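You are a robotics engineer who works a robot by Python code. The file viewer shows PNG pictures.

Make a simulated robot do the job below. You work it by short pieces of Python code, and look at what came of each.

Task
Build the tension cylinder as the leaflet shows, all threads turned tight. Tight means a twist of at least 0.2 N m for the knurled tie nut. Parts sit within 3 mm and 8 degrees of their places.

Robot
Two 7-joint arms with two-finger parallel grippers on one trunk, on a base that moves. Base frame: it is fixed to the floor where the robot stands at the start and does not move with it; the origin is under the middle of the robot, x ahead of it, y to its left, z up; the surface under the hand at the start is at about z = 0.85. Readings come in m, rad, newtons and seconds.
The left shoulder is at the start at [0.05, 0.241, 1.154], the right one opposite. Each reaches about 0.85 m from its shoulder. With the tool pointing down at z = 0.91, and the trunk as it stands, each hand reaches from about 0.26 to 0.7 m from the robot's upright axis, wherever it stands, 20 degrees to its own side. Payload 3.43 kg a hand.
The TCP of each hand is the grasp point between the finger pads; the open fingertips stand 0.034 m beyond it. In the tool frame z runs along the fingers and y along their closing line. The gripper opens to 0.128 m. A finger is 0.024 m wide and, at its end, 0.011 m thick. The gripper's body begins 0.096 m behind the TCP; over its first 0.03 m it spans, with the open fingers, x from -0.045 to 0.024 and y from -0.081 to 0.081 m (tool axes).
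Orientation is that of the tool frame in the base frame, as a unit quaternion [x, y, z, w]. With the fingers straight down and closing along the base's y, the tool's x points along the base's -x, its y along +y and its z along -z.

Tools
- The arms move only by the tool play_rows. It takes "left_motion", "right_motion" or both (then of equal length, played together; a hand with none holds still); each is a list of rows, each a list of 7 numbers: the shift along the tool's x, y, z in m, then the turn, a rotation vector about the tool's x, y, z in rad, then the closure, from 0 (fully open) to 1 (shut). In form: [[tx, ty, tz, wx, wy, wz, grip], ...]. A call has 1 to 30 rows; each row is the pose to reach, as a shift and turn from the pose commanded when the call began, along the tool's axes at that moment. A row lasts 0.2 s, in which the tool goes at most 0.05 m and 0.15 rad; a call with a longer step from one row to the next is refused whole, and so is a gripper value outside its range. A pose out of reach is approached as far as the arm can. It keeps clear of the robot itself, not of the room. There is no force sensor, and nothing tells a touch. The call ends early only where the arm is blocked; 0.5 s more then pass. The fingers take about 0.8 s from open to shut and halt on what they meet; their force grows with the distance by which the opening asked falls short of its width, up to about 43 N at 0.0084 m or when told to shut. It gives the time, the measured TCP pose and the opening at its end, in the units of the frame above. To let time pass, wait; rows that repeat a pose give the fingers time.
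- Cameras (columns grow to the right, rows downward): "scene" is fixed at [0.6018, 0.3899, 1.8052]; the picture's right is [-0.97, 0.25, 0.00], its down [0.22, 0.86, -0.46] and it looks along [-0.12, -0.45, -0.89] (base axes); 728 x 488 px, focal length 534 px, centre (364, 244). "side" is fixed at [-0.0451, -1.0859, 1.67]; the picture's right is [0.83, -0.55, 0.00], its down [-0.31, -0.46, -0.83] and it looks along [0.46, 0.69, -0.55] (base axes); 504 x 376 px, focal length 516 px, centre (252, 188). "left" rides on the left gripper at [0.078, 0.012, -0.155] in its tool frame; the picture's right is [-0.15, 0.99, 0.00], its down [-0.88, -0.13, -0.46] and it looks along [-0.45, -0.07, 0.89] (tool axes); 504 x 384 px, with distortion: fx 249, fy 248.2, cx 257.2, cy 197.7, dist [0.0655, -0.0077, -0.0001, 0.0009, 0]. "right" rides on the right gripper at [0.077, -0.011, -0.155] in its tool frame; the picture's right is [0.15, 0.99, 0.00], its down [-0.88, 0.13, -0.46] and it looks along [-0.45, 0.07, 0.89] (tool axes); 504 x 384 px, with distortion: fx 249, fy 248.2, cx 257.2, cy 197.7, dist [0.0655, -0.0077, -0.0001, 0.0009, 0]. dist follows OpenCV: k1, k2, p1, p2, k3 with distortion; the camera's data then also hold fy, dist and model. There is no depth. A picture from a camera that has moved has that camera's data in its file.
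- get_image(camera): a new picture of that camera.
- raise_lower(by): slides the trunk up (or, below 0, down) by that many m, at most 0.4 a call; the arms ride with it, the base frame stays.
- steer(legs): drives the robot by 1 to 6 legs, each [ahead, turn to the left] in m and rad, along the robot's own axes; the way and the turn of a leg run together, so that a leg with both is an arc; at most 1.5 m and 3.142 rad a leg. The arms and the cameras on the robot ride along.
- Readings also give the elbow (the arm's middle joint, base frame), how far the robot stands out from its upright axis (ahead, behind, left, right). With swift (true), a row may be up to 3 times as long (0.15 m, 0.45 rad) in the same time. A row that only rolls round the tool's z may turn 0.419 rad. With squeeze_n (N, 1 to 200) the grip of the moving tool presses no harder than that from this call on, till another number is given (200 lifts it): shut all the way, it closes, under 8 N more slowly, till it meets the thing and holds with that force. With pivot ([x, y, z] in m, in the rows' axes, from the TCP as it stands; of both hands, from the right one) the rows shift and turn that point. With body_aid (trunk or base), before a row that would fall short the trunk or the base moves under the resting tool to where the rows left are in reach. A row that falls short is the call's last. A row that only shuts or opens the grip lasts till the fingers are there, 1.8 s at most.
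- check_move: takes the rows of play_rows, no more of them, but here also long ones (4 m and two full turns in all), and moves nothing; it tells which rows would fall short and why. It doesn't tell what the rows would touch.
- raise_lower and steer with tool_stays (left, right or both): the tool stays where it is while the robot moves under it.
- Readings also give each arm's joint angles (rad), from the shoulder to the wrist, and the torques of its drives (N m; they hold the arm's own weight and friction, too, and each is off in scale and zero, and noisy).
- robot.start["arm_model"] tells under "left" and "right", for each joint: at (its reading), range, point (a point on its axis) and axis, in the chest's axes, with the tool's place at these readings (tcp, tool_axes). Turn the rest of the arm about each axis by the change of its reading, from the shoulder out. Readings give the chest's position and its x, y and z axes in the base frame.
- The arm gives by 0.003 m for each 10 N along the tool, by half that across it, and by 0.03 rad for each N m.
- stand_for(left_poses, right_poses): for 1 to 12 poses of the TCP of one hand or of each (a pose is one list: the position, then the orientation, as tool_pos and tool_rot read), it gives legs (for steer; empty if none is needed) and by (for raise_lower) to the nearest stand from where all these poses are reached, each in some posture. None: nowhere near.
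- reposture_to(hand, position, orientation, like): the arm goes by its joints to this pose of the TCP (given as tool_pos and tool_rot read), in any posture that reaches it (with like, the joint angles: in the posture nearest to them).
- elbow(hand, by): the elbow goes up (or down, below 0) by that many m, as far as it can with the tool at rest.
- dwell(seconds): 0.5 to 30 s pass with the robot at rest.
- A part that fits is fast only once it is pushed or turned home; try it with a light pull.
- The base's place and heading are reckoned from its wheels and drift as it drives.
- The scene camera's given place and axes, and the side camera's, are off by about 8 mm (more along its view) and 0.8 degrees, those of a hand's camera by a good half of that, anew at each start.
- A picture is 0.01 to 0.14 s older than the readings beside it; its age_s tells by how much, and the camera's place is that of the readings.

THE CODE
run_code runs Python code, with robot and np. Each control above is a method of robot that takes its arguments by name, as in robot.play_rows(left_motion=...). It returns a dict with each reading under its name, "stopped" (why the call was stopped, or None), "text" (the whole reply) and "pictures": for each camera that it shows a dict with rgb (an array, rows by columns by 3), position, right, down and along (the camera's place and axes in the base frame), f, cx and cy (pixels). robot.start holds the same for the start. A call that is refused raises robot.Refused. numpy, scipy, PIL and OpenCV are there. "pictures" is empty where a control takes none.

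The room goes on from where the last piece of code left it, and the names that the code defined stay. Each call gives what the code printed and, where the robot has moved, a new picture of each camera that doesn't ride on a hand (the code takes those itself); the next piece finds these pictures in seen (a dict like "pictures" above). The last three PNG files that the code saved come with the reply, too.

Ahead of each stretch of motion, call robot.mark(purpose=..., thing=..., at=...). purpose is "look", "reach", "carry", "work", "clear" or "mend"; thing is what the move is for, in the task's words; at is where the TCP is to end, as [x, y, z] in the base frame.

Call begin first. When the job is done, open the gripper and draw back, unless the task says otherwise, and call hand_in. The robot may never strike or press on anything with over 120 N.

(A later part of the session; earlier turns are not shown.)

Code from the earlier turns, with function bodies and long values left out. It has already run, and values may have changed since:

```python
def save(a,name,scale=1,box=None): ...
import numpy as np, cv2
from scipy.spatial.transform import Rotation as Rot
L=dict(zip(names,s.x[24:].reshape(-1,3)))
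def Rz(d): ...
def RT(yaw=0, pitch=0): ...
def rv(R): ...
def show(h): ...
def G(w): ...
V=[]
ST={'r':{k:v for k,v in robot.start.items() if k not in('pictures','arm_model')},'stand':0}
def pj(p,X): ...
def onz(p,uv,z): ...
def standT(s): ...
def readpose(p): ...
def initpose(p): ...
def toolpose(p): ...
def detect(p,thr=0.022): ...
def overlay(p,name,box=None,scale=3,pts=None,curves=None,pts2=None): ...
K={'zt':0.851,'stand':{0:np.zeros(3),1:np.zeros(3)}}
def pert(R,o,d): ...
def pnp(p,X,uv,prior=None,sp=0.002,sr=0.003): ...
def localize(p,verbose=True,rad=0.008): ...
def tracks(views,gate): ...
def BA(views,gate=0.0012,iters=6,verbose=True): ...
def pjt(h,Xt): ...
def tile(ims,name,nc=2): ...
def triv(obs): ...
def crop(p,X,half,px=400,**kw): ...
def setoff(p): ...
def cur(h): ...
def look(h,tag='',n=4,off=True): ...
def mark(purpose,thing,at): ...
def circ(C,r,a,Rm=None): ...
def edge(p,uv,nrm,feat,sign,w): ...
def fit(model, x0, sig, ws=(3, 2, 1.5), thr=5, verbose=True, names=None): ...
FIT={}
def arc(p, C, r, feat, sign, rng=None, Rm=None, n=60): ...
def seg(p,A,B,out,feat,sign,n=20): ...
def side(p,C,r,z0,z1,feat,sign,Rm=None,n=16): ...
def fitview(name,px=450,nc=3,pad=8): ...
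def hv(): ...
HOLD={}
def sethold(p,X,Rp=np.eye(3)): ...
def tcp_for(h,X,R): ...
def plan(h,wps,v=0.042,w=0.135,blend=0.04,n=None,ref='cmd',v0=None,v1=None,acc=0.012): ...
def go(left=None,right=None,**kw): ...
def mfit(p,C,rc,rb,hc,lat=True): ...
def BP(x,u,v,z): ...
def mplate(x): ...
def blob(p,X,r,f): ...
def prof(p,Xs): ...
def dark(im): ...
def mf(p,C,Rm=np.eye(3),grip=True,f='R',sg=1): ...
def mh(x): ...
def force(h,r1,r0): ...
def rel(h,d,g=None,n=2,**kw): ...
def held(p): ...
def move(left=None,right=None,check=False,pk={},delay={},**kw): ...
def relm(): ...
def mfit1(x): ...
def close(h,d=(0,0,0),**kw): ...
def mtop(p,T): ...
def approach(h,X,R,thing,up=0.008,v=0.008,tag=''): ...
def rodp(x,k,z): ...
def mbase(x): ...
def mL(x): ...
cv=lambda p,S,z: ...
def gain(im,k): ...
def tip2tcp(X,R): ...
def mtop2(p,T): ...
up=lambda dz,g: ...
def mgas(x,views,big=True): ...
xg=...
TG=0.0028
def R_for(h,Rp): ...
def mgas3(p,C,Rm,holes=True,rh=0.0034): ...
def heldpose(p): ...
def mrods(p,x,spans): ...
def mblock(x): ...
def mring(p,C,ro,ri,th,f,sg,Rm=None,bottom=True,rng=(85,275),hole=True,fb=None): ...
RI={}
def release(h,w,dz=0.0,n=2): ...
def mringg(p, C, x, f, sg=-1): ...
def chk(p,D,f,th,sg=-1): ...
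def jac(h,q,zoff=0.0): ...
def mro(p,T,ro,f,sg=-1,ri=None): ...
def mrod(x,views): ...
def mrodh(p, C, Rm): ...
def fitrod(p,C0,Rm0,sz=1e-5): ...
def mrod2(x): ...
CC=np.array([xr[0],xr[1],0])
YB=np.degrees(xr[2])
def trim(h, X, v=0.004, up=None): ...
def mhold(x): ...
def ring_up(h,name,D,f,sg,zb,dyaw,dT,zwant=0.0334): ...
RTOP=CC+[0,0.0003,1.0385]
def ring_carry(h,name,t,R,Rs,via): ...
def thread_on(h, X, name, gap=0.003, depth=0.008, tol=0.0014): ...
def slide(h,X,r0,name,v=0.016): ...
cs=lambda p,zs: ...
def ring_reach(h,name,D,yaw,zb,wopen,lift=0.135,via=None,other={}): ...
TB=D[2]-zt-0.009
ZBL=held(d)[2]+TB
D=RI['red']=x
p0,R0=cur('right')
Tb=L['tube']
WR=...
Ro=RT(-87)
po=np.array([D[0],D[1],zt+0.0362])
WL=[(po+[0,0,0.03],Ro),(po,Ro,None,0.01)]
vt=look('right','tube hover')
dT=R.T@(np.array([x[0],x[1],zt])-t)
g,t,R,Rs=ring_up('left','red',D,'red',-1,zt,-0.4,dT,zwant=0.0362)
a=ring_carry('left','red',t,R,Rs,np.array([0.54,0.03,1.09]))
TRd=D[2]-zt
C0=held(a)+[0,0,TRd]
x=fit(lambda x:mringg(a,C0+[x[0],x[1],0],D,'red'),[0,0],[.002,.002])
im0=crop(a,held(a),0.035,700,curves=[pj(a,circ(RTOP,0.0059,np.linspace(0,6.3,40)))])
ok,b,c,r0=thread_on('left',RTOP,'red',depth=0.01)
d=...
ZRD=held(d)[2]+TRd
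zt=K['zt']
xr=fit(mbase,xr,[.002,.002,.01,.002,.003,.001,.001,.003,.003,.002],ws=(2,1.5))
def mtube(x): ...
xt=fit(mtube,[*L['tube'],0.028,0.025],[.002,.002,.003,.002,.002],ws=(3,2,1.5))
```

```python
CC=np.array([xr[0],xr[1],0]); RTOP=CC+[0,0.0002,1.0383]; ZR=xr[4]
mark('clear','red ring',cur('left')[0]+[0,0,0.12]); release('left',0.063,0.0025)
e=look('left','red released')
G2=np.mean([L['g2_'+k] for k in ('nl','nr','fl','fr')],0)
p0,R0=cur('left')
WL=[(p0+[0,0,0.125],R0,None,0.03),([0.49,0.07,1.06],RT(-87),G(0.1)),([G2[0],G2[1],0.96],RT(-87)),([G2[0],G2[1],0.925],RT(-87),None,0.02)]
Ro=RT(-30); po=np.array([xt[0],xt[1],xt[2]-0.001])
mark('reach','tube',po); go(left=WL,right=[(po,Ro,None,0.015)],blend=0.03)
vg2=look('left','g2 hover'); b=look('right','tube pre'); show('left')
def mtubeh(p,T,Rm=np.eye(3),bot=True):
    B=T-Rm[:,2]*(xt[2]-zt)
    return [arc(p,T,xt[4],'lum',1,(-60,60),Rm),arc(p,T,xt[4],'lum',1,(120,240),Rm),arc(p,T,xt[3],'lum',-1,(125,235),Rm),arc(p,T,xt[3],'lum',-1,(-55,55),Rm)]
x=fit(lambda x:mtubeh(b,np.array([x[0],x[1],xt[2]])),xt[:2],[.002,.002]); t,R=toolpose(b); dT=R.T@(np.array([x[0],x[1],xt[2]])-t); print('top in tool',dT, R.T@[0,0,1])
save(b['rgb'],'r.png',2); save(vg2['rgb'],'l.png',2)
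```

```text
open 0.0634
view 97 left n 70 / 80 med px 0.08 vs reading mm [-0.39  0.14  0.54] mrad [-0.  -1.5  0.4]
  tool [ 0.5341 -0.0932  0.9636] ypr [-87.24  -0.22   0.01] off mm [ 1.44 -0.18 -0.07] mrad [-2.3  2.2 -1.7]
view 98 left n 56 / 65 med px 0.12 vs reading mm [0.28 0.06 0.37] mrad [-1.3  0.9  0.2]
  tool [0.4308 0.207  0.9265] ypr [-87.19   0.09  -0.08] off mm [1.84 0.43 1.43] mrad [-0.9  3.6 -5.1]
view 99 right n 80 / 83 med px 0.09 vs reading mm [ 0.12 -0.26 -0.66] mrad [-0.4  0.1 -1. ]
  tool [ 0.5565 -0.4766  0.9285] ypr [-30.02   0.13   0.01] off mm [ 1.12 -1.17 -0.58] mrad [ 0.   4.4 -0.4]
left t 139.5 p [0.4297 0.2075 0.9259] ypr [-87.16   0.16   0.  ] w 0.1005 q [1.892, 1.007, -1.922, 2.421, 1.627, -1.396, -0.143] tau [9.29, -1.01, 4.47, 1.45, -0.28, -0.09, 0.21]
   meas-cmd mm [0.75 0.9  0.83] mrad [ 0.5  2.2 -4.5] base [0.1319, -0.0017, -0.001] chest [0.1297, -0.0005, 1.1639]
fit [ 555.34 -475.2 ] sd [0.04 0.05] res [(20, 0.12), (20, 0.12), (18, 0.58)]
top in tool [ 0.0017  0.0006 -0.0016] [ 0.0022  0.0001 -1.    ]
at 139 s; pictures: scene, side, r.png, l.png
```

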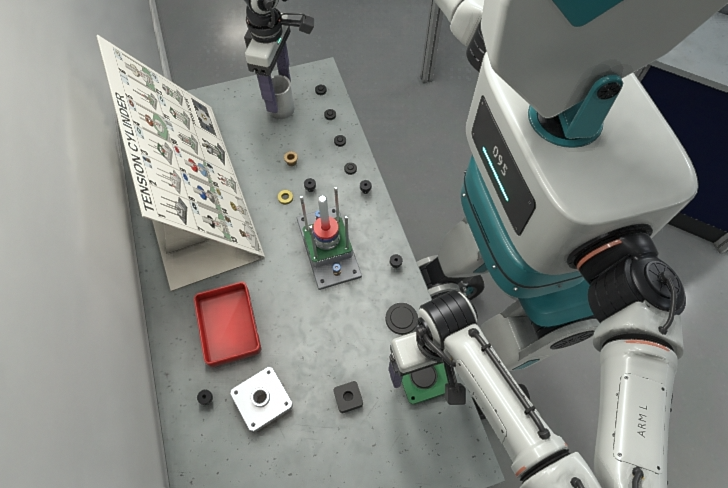

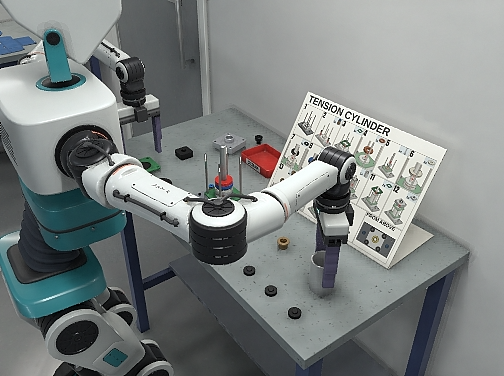

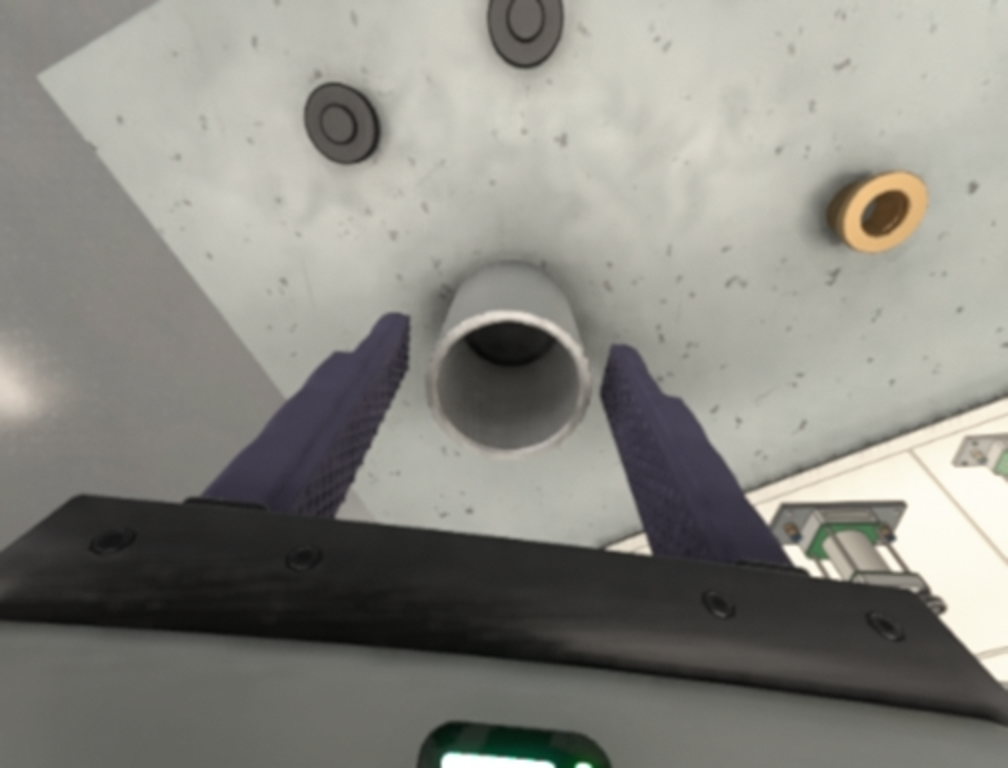

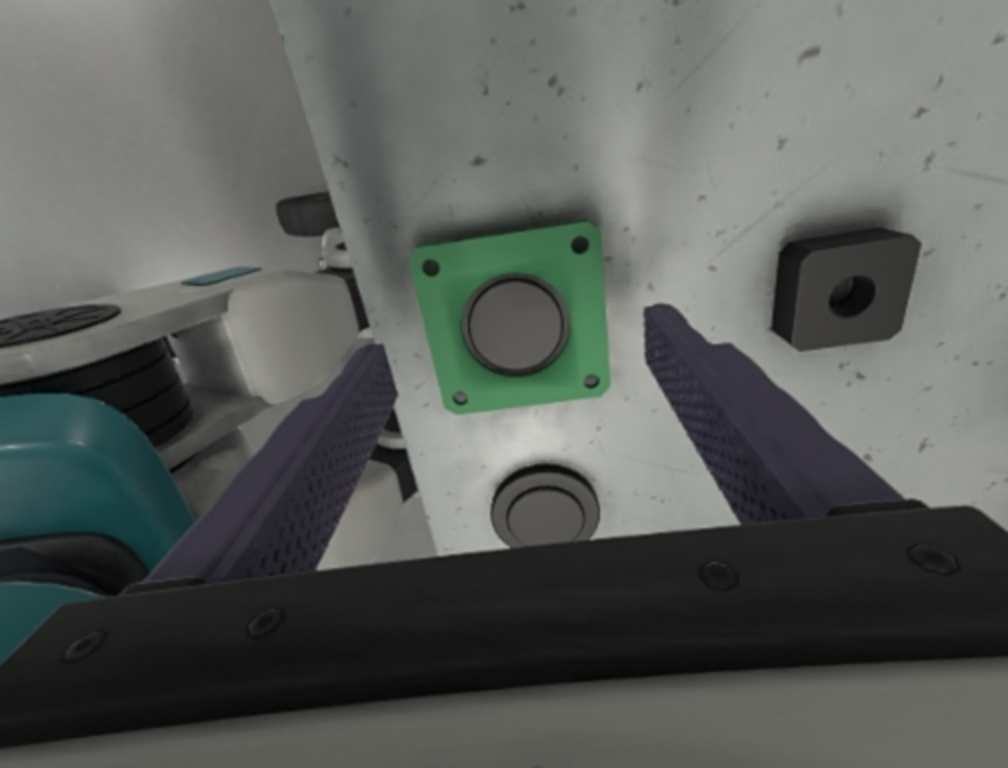

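```python
close('right',[dT[0]*0.6,dT[1]*0.8,0])
g=look('right','tube grip'); HT=xt[2]-zt
x=fit(lambda x:mtubeh(g,np.array([x[0],x[1],xt[2]])),xt[:2],[.002,.002]); sethold(g,[x[0],x[1],zt]); t,R=toolpose(g); vtg=g
assert 0.053<ST['r']['right_gripper_width']<0.059
Rs=R_for('right',Rz(YB+30)); top_=tcp_for('right',CC+[0,0,1.0383+0.025],Rs); hov=tcp_for('right',CC+[0,0,ZRD+0.012],Rs)
W=[(t+[0,0,0.05],R,None,0.025),([0.54,-0.26,top_[2]+0.008],Rs),(top_+[0,-0.003,0.012],Rs),(top_+[0,0,-0.05],Rs,None,0.015),(hov,Rs,None,0.02)]
mark('carry','tube',hov); go(right=W,blend=0.025); show('right')
a=look('right','tube hover2'); C0,Rm0=heldpose(a); print(C0-CC,rv(Rm0))
x=fit(lambda x:mtubeh(a,C0+Rm0[:,2]*HT+[x[0],x[1],0],Rm0),[0,0],[.002,.002])
crop(a,C0+[0,0,0.05],0.06,900,curves=[e_[1] for e_ in FIT['E']]+[pj(a,circ(C0,r_,np.linspace(0,6.3,60),Rm0)) for r_ in (xt[3],xt[4])]).save('a.png')
```

```text
width 0.0569 t 140.7
view 100 right n 82 / 86 med px 0.09 vs reading mm [-0.46 -0.31  0.47] mrad [ 0.1  0.6 -0.8]
  tool [ 0.556  -0.4754  0.9285] ypr [-29.96   0.15   0.02] off mm [ 1.29 -0.87 -0.61] mrad [0.4 4.6 0.6]
fit [ 555.46 -474.74] sd [0.04 0.06] res [(20, 0.17), (19, 0.18), (3, 0.21), (18, 0.26)]
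hold [0.0006 0.0002 0.0776]
right t 145.5 p [ 0.5358 -0.0926  1.027 ] ypr [ 2.86  0.   -0.11] w 0.0569 q [1.976, 0.515, -1.731, 1.855, -1.223, 1.518, -1.887] tau [12.67, 0.53, 5.55, -2.02, -0.05, -0.09, 0.06]
   meas-cmd mm [ 1.21  0.09 -0.32] mrad [-1.8  2.   1.1] base [0.1319, -0.0018, -0.001] chest [0.1316, -0.0005, 1.1663]
view 101 right n 147 / 162 med px 0.10 vs reading mm [ 0.37 -0.82  0.06] mrad [ 0.6 -0.5 -0.6]
  tool [ 0.5361 -0.0932  1.027 ] ypr [ 2.83 -0.05 -0.06] off mm [ 1.53 -0.47 -0.36] mrad [-0.8  1.1  0.4]
[0.0005 0.0003 0.9494] [-0.0022 -0.0031  0.5722]
fit [ 0.42 -0.47] sd [0.05 0.07] res [(12, 0.78), (9, 1.15), (10, 0.11), (17, 0.11)]
at 145 s; pictures: scene, side, a.png
```

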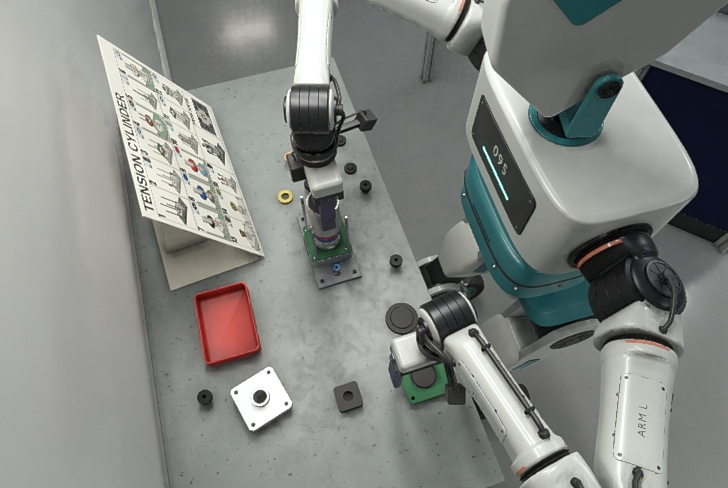

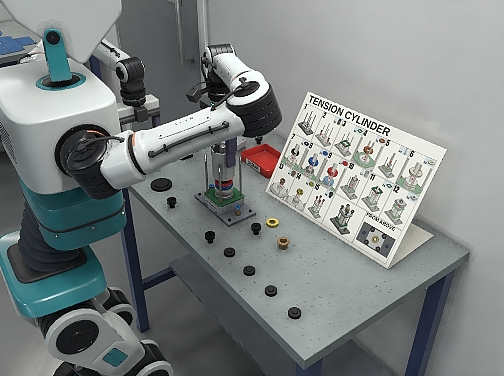

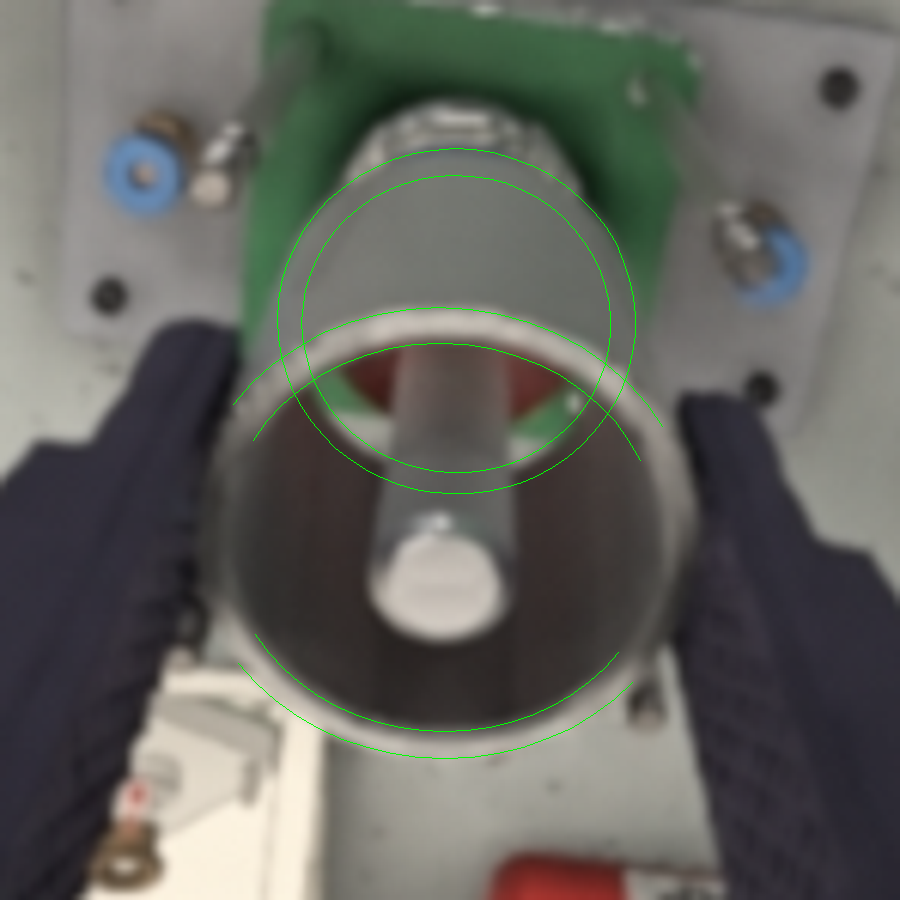

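```python
import inspect
print(ZRD, CC, HOLD['right'][0], cur('right')[0])
mark('carry','tube',tcp_for('right',CC+[0,0,0.890],Rs))
ok,b,c,r0=thread_on('right',CC+[0,0,ZRD],'tube',tol=0.0009)
print(ok)
tile([crop(b,(130,100,400,384),2) if False else b['rgb'],c['rgb']],'t.png',2) if False else None
from PIL import Image
Image.fromarray(np.hstack([b['rgb'],c['rgb']])).resize((1512,576)).save('t.png')
```

```text
0.9371119824005174 [ 0.5351 -0.0934  0.    ] [0.0006 0.0002 0.0776] [ 0.5361 -0.0932  1.027 ]
view 102 right n 138 / 163 med px 0.10 vs reading mm [-0.38 -0.57 -0.35] mrad [-0.1 -1.  -0.3]
  tool [ 0.5346 -0.0938  1.0168] ypr [ 2.84 -0.01 -0.05] off mm [ 0.56 -0.82 -1.23] mrad [-0.6  1.8  0.7]
near err [-1.02 -0.33  2.13]
view 103 right n 140 / 164 med px 0.10 vs reading mm [-1.09 -0.42 -0.12] mrad [ 0.4 -0.7  0.2]
  tool [ 0.5361 -0.093   1.0166] ypr [ 2.81 -0.03 -0.06] off mm [ 1.3  -0.26 -1.12] mrad [-0.8  1.4  0.2]
near err [0.46 0.45 1.91]
view 104 right n 138 / 154 med px 0.09 vs reading mm [ 0.61 -0.11  0.23] mrad [ 0.3  0.1 -0. ]
on err [-0.16 -0.52  0.51] F [-0.3 -0.2  1.7]
  tool [ 0.5355 -0.094   1.0072] ypr [ 2.83  0.   -0.07] off mm [ 1.05 -0.88 -0.61] mrad [-1.1  2.   0.6]
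True
at 148 s; pictures: scene, side, t.png
```

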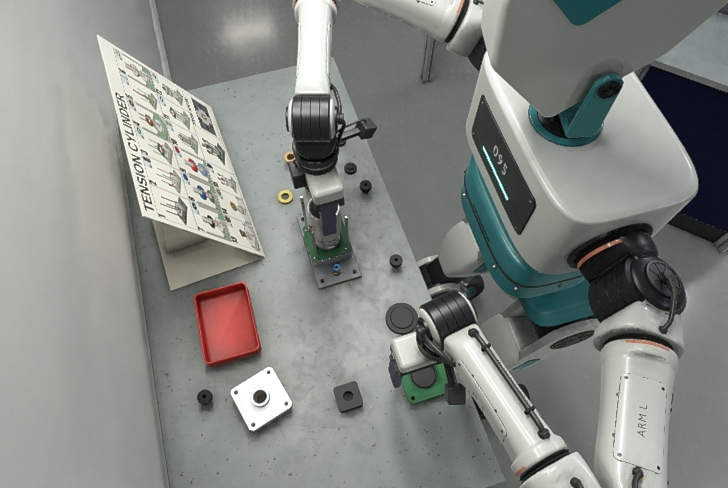

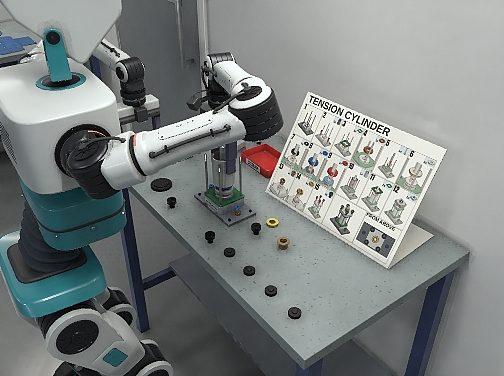

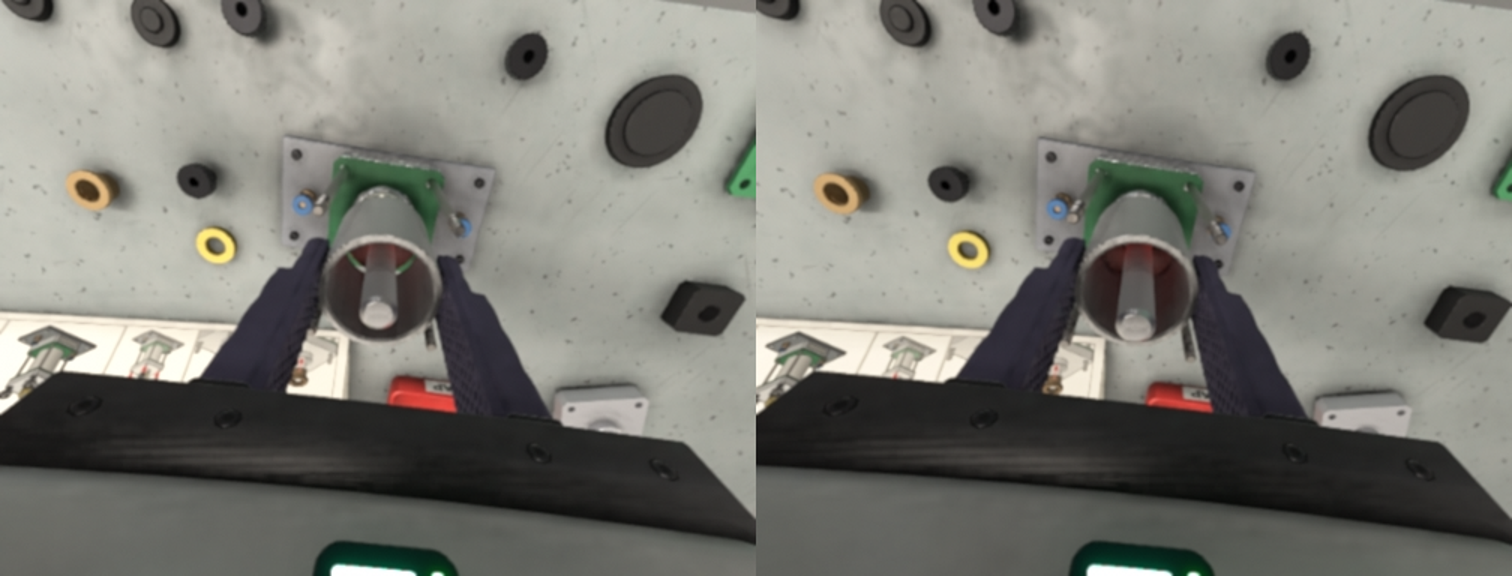

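```python
p,F=slide('right',CC+[0,0,0.8888],r0,'tube',v=0.012)
x=fit(lambda x:mtubeh(p,np.array([x[0],x[1],x[2]])),held(p)+[0,0,0.0793],[.002,.002,.002]); print(x-CC)
Image.fromarray(p['rgb']).resize((1008,768)).save('t.png')
```

```text
view 105 right n 119 / 132 med px 0.10 vs reading mm [-0.32  0.7  -0.35] mrad [-0.1 -1.  -0.8]
down err [-0.39  0.49  0.89] F [ 0.4 -0.3  2.6]
fit [532.96 -92.88 973.98] sd [0.12 0.07 0.24] res [(20, 0.76), (12, 0.08), (1, 0.54), (15, 0.67)]
[-0.0021  0.0005  0.974 ]
at 149 s; pictures: scene, side, t.png
```

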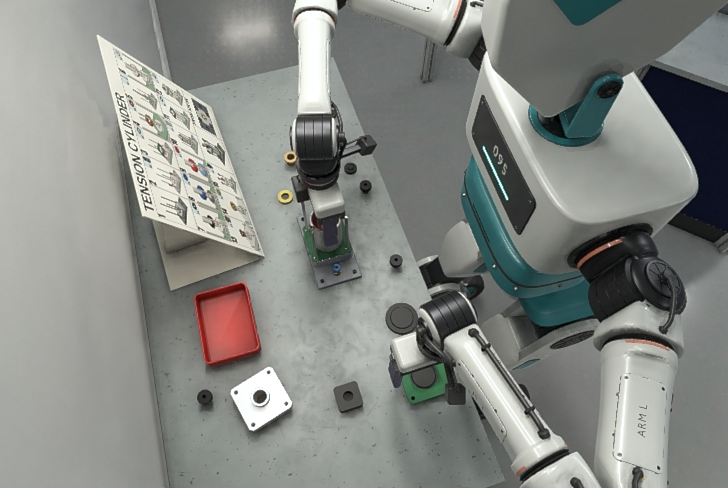

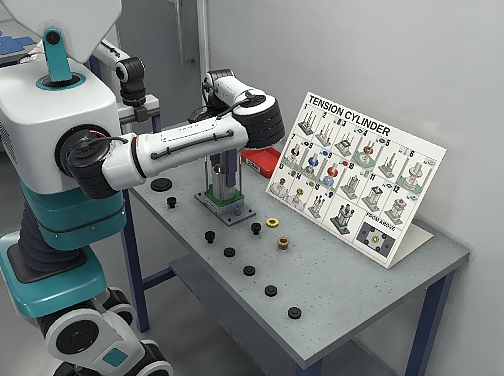

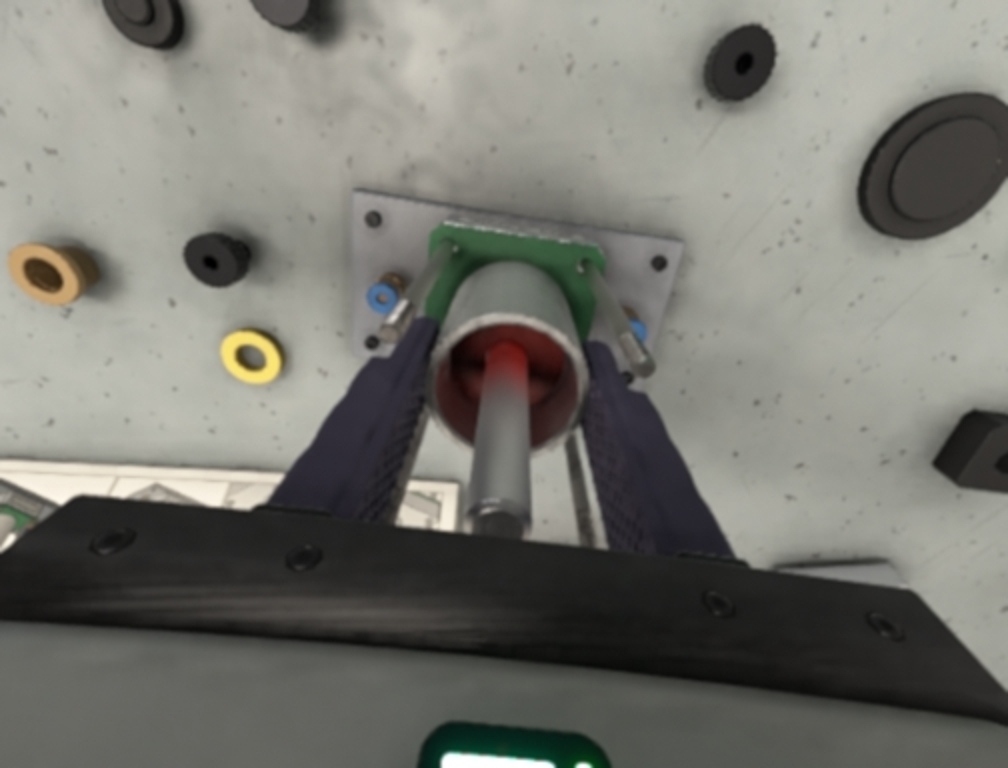

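```python
mark('work','tube',cur('right')[0]-[0,0,0.002])
rel('right',[0,0,-0.003],n=1)
p=look('right','tube pressed',off=False); print(held(p), force('right',ST['r'],r0))
T=held(p)+[0,0,0.0793]
overlay(p,'t.png',box=(190,110,320,240),scale=7,curves=[pj(p,circ(T,r,np.linspace(0,6.3,60))) for r in (0.0289,0.0249)]+[pj(p,circ(held(p),0.0289,np.linspace(0,6.3,60)))])
```

```text
view 106 right n 117 / 127 med px 0.10 vs reading mm [-0.29  0.67 -0.29] mrad [ 0.5 -1.2 -1.3]
[ 0.5346 -0.0929  0.8897] [-0.5265 -1.8263  9.6226]
at 149 s; pictures: scene, side, t.png
```

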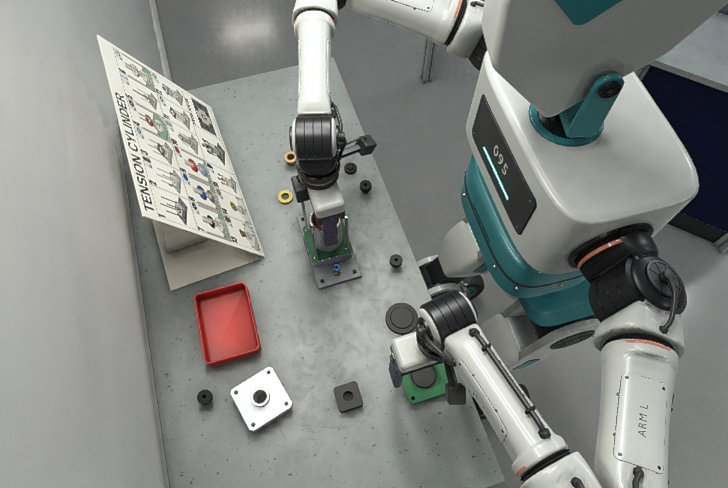

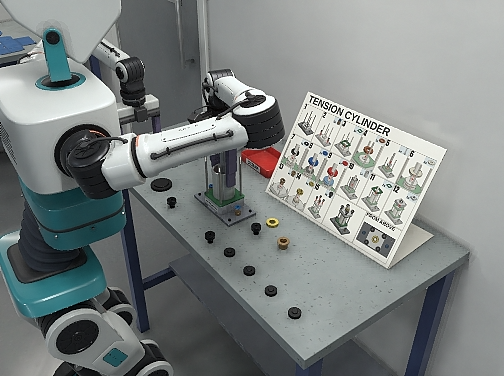

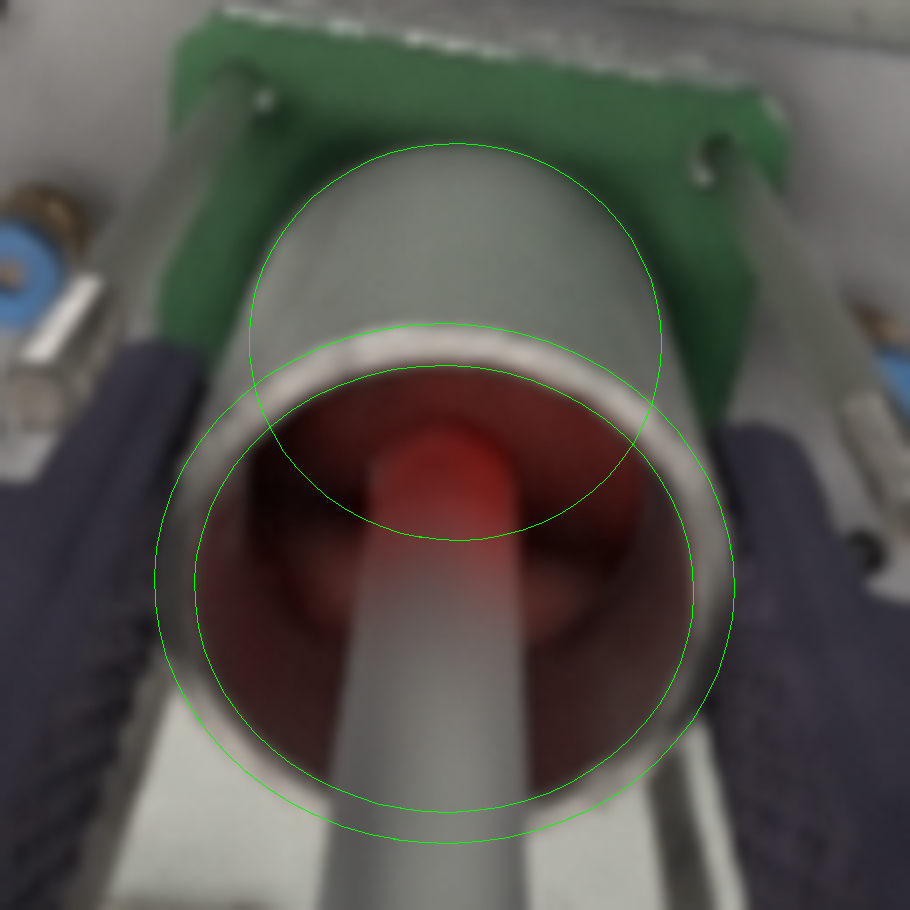

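```python
ZTUBE=0.8897+0.0793
print(xg)
xg2=fit(lambda x:mgas([x[0],x[1],x[2],xg[3],x[3],*xg[5:]],[vg2]),[0.431,0.2065,np.radians(3),xg[4]],[.003,.003,.05,.002],ws=(4,2,1.5))
ims=fitview(None)
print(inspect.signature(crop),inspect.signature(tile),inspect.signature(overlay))
relm(); print({k:np.round(v,4) for k,v in L.items()})
def cv(p,X,r=30,px=450):
    c=np.round(pj(p,np.array([X]))[0]).astype(int); return overlay(p,None,box=(c[0]-r,c[1]-r,c[0]+r,c[1]+r),scale=px/(2*r))
Bc=np.array([0.565,-0.320,0.865])
vs=[p for p in V if p['cam']=='right' and p.get('n',0)>30 and 30<pj(p,np.array([Bc]))[0][0]<470 and 30<pj(p,np.array([Bc]))[0][1]<250]
print([(p['id'],round(np.linalg.norm(p['oc']-Bc),3)) for p in vs])
tile(ims+[cv(V[i],Bc) for i in (101,106)],'t.png',3)
```

```text
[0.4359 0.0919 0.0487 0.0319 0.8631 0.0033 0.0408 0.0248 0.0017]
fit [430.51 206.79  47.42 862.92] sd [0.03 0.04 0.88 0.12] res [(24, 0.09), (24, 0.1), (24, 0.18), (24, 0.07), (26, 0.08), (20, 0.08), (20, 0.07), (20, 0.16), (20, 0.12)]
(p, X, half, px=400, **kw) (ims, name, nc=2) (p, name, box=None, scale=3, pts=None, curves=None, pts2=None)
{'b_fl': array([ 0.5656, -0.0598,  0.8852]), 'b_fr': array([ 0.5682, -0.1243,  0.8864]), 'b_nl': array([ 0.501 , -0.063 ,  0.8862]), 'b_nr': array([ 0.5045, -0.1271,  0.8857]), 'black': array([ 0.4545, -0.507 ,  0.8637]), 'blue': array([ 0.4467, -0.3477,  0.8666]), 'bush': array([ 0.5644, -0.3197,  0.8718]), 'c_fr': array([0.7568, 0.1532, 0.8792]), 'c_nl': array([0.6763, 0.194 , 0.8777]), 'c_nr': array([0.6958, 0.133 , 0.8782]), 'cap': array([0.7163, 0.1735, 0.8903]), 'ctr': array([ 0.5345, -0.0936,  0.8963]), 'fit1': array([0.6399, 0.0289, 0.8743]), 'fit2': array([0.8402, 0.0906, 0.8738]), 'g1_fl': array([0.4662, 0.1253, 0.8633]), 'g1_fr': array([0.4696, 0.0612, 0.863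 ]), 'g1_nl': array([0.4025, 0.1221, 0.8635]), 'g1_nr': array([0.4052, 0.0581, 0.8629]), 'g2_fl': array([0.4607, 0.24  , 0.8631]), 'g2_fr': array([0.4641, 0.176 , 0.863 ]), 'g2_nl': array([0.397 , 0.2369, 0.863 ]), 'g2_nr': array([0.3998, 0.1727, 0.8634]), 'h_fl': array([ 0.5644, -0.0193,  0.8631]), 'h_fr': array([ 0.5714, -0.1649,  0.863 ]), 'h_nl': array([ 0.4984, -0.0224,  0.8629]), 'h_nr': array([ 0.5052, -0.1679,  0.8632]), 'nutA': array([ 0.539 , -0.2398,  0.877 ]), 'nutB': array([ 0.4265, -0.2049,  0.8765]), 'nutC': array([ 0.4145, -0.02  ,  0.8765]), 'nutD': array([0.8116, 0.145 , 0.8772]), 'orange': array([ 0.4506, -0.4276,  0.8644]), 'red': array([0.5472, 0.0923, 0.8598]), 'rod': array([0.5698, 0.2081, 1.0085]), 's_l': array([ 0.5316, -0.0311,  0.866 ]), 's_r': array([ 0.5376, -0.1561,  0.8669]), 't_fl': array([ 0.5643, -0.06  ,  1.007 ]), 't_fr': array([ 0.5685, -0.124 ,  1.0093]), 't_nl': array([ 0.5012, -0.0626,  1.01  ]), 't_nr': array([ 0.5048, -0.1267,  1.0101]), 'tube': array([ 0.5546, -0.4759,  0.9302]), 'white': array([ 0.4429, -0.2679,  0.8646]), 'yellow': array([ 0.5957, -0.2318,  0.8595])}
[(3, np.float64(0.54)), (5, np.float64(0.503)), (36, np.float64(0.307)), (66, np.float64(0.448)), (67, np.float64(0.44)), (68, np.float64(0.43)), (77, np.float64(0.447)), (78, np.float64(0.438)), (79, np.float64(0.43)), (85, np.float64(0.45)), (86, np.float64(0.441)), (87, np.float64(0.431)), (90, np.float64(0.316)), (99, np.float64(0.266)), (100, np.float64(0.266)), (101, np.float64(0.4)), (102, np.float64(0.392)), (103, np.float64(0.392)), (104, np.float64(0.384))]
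at 149 s; pictures: t.png
```

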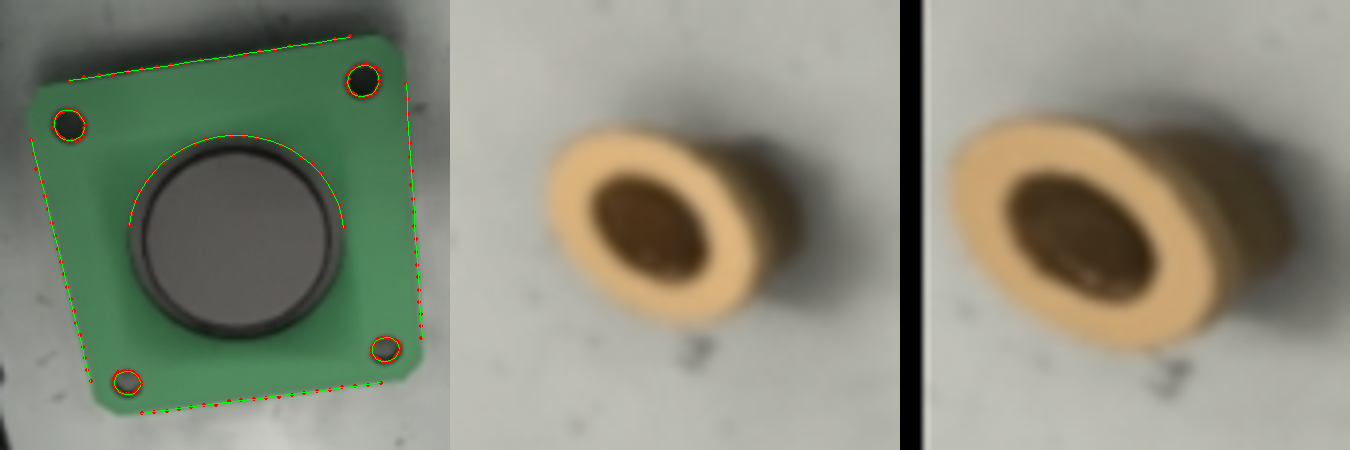

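```python
def mbush(x,views):
    M=[]
    for p in views:
        M+= [arc(p,x[:3],x[3],'yel',-1,(95,265)),arc(p,x[:3],x[4],'lum',1,None,n=40),arc(p,x[:3],x[3],'lum',-1,(-60,60))]
    return M
xb=fit(lambda x:mbush(x,[V[i] for i in (36,90,99,100,101,104)]),[0.5644,-0.3197,0.8718,0.015,0.0084],[.003,.003,.003,.002,.001],ws=(3,2,1.5))
ims=fitview(None); tile(ims,'t.png',3)
from PIL import Image
ims2=[crop(seen['side'],xb[:3]-[0,0,0.01],12),crop(seen['side'],L['nutA']-[0,0,0.01],12)] if 'oc' in seen['side'] else None
ps=V[1]; print(ps['cam'])
tile([crop(V[1],xb[:3]-[0,0,0.01],14),crop(V[1],L['nutA']-[0,0,0.01],14),crop(V[1],L['yellow'],14),crop(V[0],L['cap'],45)],'u.png',4)
```

```text
fit [ 564.43 -320.15  871.46   14.71    8.42] sd [0.02 0.02 0.03 0.02 0.02] res [(28, 0.13), (40, 0.16), (20, 0.22), (28, 0.12), (40, 0.12), (20, 0.18), (28, 0.11), (40, 0.18), (20, 0.15), (28, 0.06), (40, 0.13), (20, 0.13)]
side
PIL/Image.py:3578: DecompressionBombWarning: Image size (132710400 pixels) exceeds limit of 89478485 pixels, could be decompression bomb DOS attack.
  warnings.warn(
PIL/Image.py:3578: DecompressionBombWarning: Image size (124545600 pixels) exceeds limit of 89478485 pixels, could be decompression bomb DOS attack.
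  warnings.warn(
PIL/Image.py:3578: DecompressionBombWarning: Image size (117896164 pixels) exceeds limit of 89478485 pixels, could be decompression bomb DOS attack.
  warnings.warn(
Traceback (most recent call last):
  File "code90", line 11, in <module>
    tile([crop(V[1],xb[:3]-[0,0,0.01],14),crop(V[1],L['nutA']-[0,0,0.01],14),crop(V[1],L['yellow'],14),crop(V[0],L['cap'],45)],'u.png',4)
                                                                                                       ~~~~^^^^^^^^^^^^^^^^^^
  File "code14", line 25, in crop
    return overlay(p,None,box=(u[0]-r,u[1]-r,u[0]+r,u[1]+r),scale=px/(2*r),**kw)
PIL.Image.DecompressionBombError: Image size (2774128900 pixels) exceeds limit of 178956970 pixels, could be decompression bomb DOS attack.
at 149 s; pictures: t.png
```

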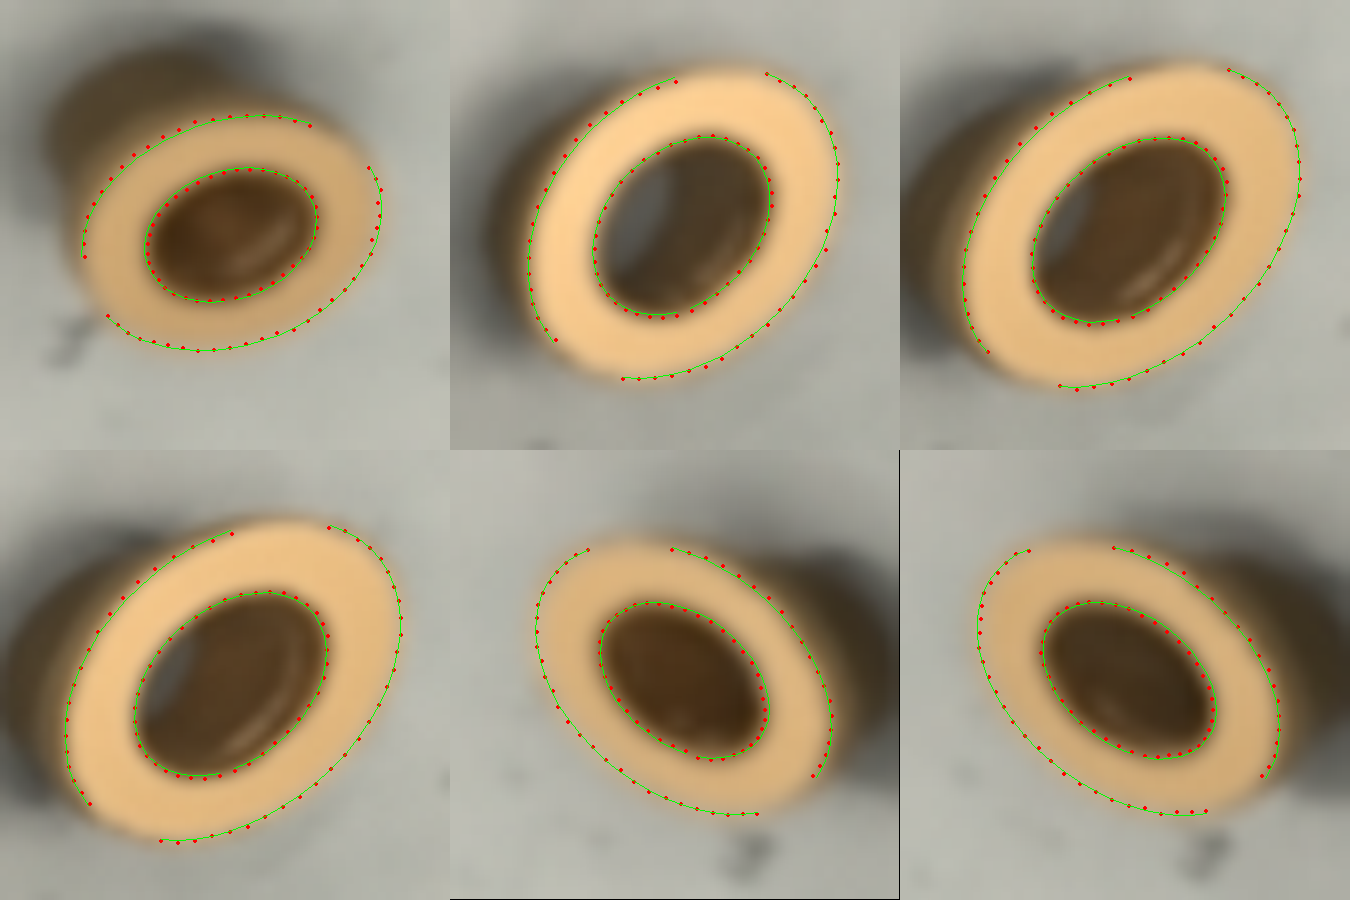

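```python
t,R=toolpose(p)
mark('clear','tube',t+[0,0,0.11])
release('right',0.074,dz=0.0032)
tr,Rr=cur('right'); print(tr)
Rg=RT(np.degrees(xg2[2])-90); pg=np.array([xg2[0],xg2[1],xg2[3]+0.0287])
Rb=RT(2.8); pb=np.array([xb[0],xb[1],xb[2]+0.034+0.02])
mark('reach','gasket',pg)
go(right=[(tr+[0,0,0.125],Rr,None,0.03),(np.array([0.555,-0.25,1.09]),Rb),(pb+[0,0,0.06],Rb,G(0.055)),(pb,Rb,None,0.02)],
   left=[(pg+[0,0,0.008],Rg,None,0.012),(pg,Rg,None,0.006)],delay={'left':10},blend=0.03)
vb=look('right','bush hover'); g=look('left','gasket2 around')
x=fit(lambda x:mgas([x[0],x[1],x[2],xg[3],xg2[3],*xg[5:]],[g]),xg2[:3],[.002,.002,.03])
t,R=toolpose(g); print('in tool',R.T@(np.array([x[0],x[1],xg2[3]])-t))
Image.fromarray(np.hstack([g['rgb'],vb['rgb']])).resize((1512,576)).save('t.png')
```

```text
open 0.0738
[ 0.5357 -0.0934  0.9666]
view 107 right n 101 / 123 med px 0.10 vs reading mm [ 0.19  0.31 -0.03] mrad [-1.2  0.9 -1. ]
  tool [ 0.5643 -0.319   0.9252] ypr [ 2.98 -0.05 -0.11] off mm [ 0.9   0.28 -0.86] mrad [-3.   1.1  3.8]
view 108 left n 36 / 40 med px 0.12 vs reading mm [-0.12  0.7  -0.39] mrad [ 0.7  0.8 -0.4]
  tool [0.4305 0.2057 0.8917] ypr [-87.21   0.14  -0.06] off mm [ 1.85 -0.62  1.47] mrad [ 1.5  4.7 -3.8]
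fit [430.43 206.77  47.36] sd [0.03 0.02 0.79] res [(24, 0.13), (24, 0.24), (24, 0.27), (24, 0.15), (26, 0.14), (20, 0.15), (20, 0.14), (20, 0.14), (20, 0.07)]
in tool [ 0.001  -0.      0.0287]
at 154 s; pictures: scene, side, t.png
```

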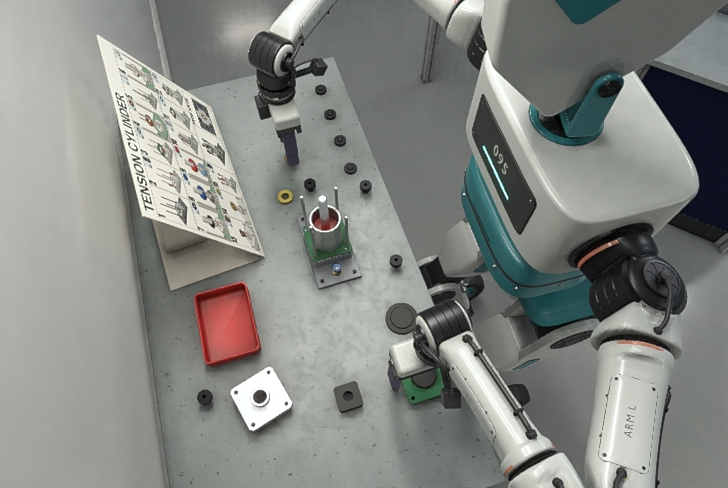

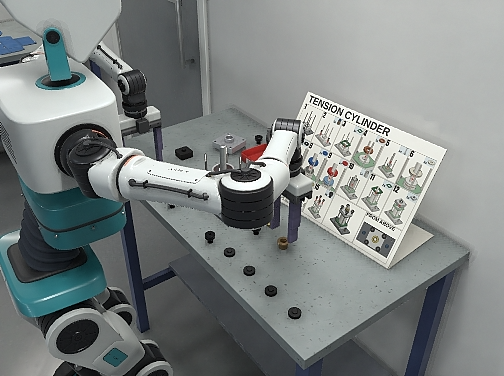

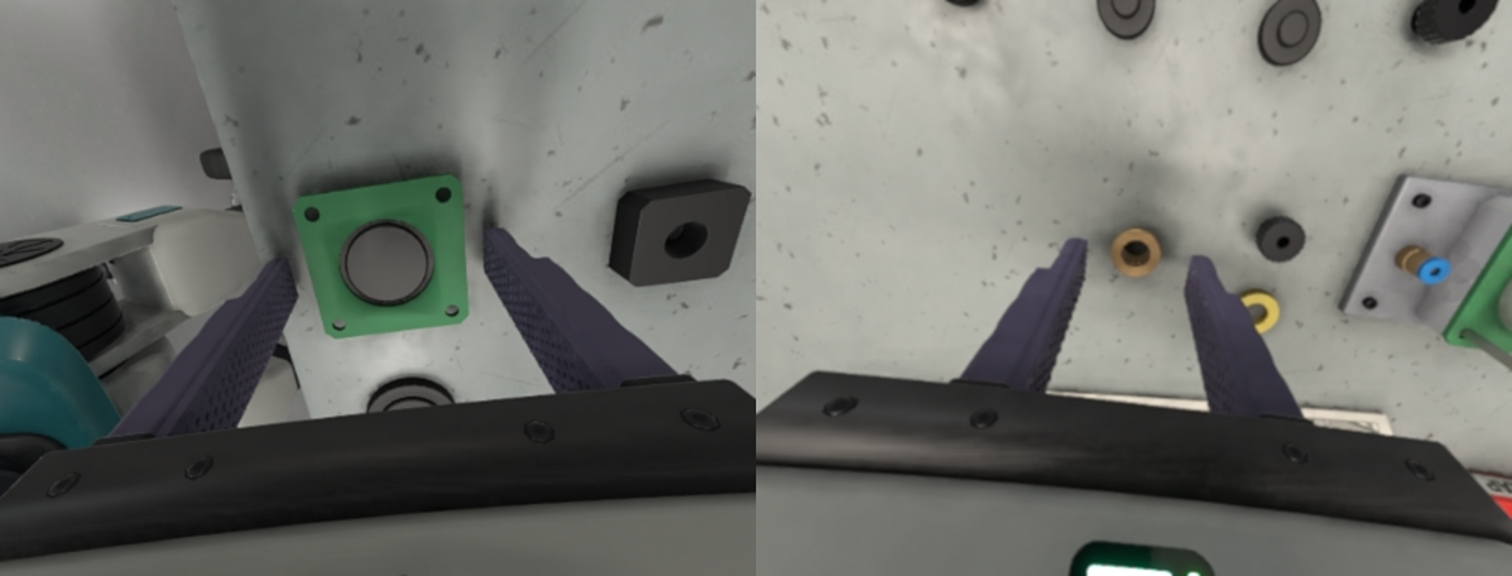

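```python
close('left')
g=look('left','gasket2 grip')
x=fit(lambda x:mgas([x[0],x[1],x[2],xg[3],x[3],*xg[5:]],[g]),xg2[:4],[.002,.002,.03,.0005])
sethold(g,[x[0],x[1],x[3]-TG],Rz(np.degrees(x[2])))
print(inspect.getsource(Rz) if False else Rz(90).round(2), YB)
fitview('t.png',px=600)
```

```text
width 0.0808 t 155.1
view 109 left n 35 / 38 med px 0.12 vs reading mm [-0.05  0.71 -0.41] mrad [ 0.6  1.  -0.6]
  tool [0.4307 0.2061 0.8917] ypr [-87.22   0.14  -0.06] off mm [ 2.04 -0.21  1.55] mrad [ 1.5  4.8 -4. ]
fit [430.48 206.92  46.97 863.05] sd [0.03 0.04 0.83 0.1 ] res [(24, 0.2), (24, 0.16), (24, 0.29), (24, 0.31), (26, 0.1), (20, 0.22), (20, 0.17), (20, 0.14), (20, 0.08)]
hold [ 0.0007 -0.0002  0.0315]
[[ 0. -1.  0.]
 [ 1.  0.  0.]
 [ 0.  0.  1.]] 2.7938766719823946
at 155 s; pictures: scene, side, t.png
```

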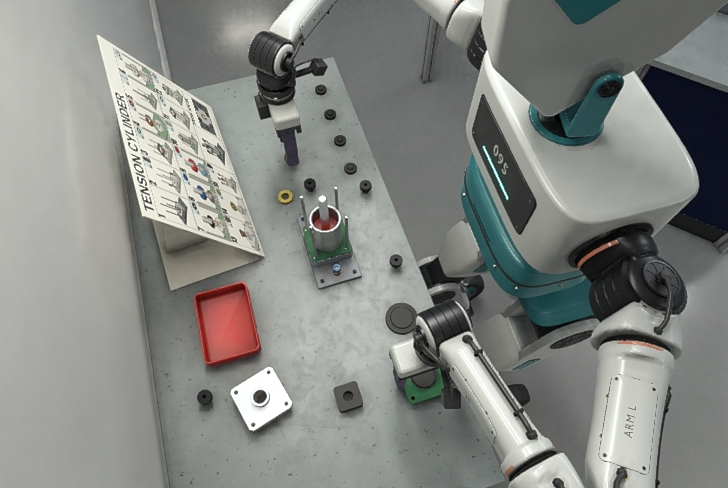

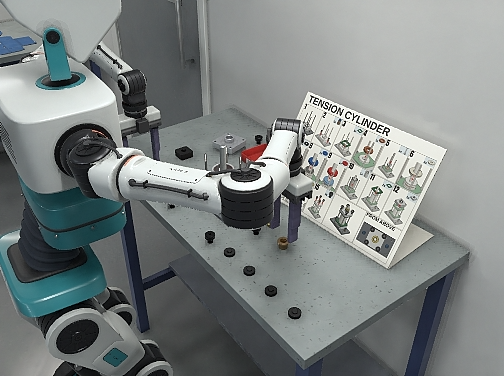

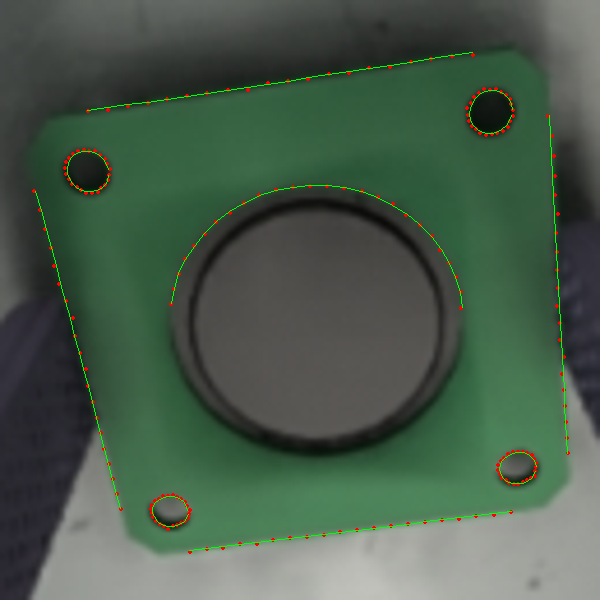

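```python
t,R=toolpose(g); Rs=R_for('left',Rz(YB))
hov=tcp_for('left',CC+[0,0,ZR+0.011],Rs); print(ZR,hov)
mark('carry','gasket',hov)
go(left=[(t+[0,0,0.04],R,None,0.02),(np.array([0.50,0.06,1.10]),Rs),(hov+[0,0,0.05],Rs),(hov,Rs,None,0.012)],blend=0.04)
a=look('left','gasket2 hover'); C,Rm=heldpose(a); print(C-CC, np.round(Rot.from_matrix(Rm).as_euler('ZYX',degrees=True),2))
x=fit(lambda x:mgas3(a,C+x[:3],Rot.from_rotvec(x[3:]).as_matrix()@Rm),np.zeros(6),[.001,.001,.0005,.02,.02,.01])
fitview('t.png',px=800)
```

```text
1.010035287932209 [ 0.5353 -0.0941  1.0525]
view 110 left n 104 / 123 med px 0.10 vs reading mm [-0.5  -0.   -0.48] mrad [-1.1  0.4 -2.2]
  tool [ 0.5345 -0.0931  1.0517] ypr [-86.74   0.06   0.28] off mm [1.27 0.8  0.76] mrad [ 0.5 -1.1  2.6]
[-0.0006  0.001   1.0202] [ 3.18 -0.34 -0.08]
fit [ 0.04 -0.29 -0.43 -8.88 -3.53 -0.71] sd [0.03 0.05 0.14 2.8  3.53 1.07] res [(13, 0.43), (13, 0.16), (13, 0.28), (13, 0.42), (28, 0.15), (23, 0.23), (20, 0.16), (20, 0.16), (18, 0.2), (20, 0.1)]
at 159 s; pictures: scene, side, t.png
```

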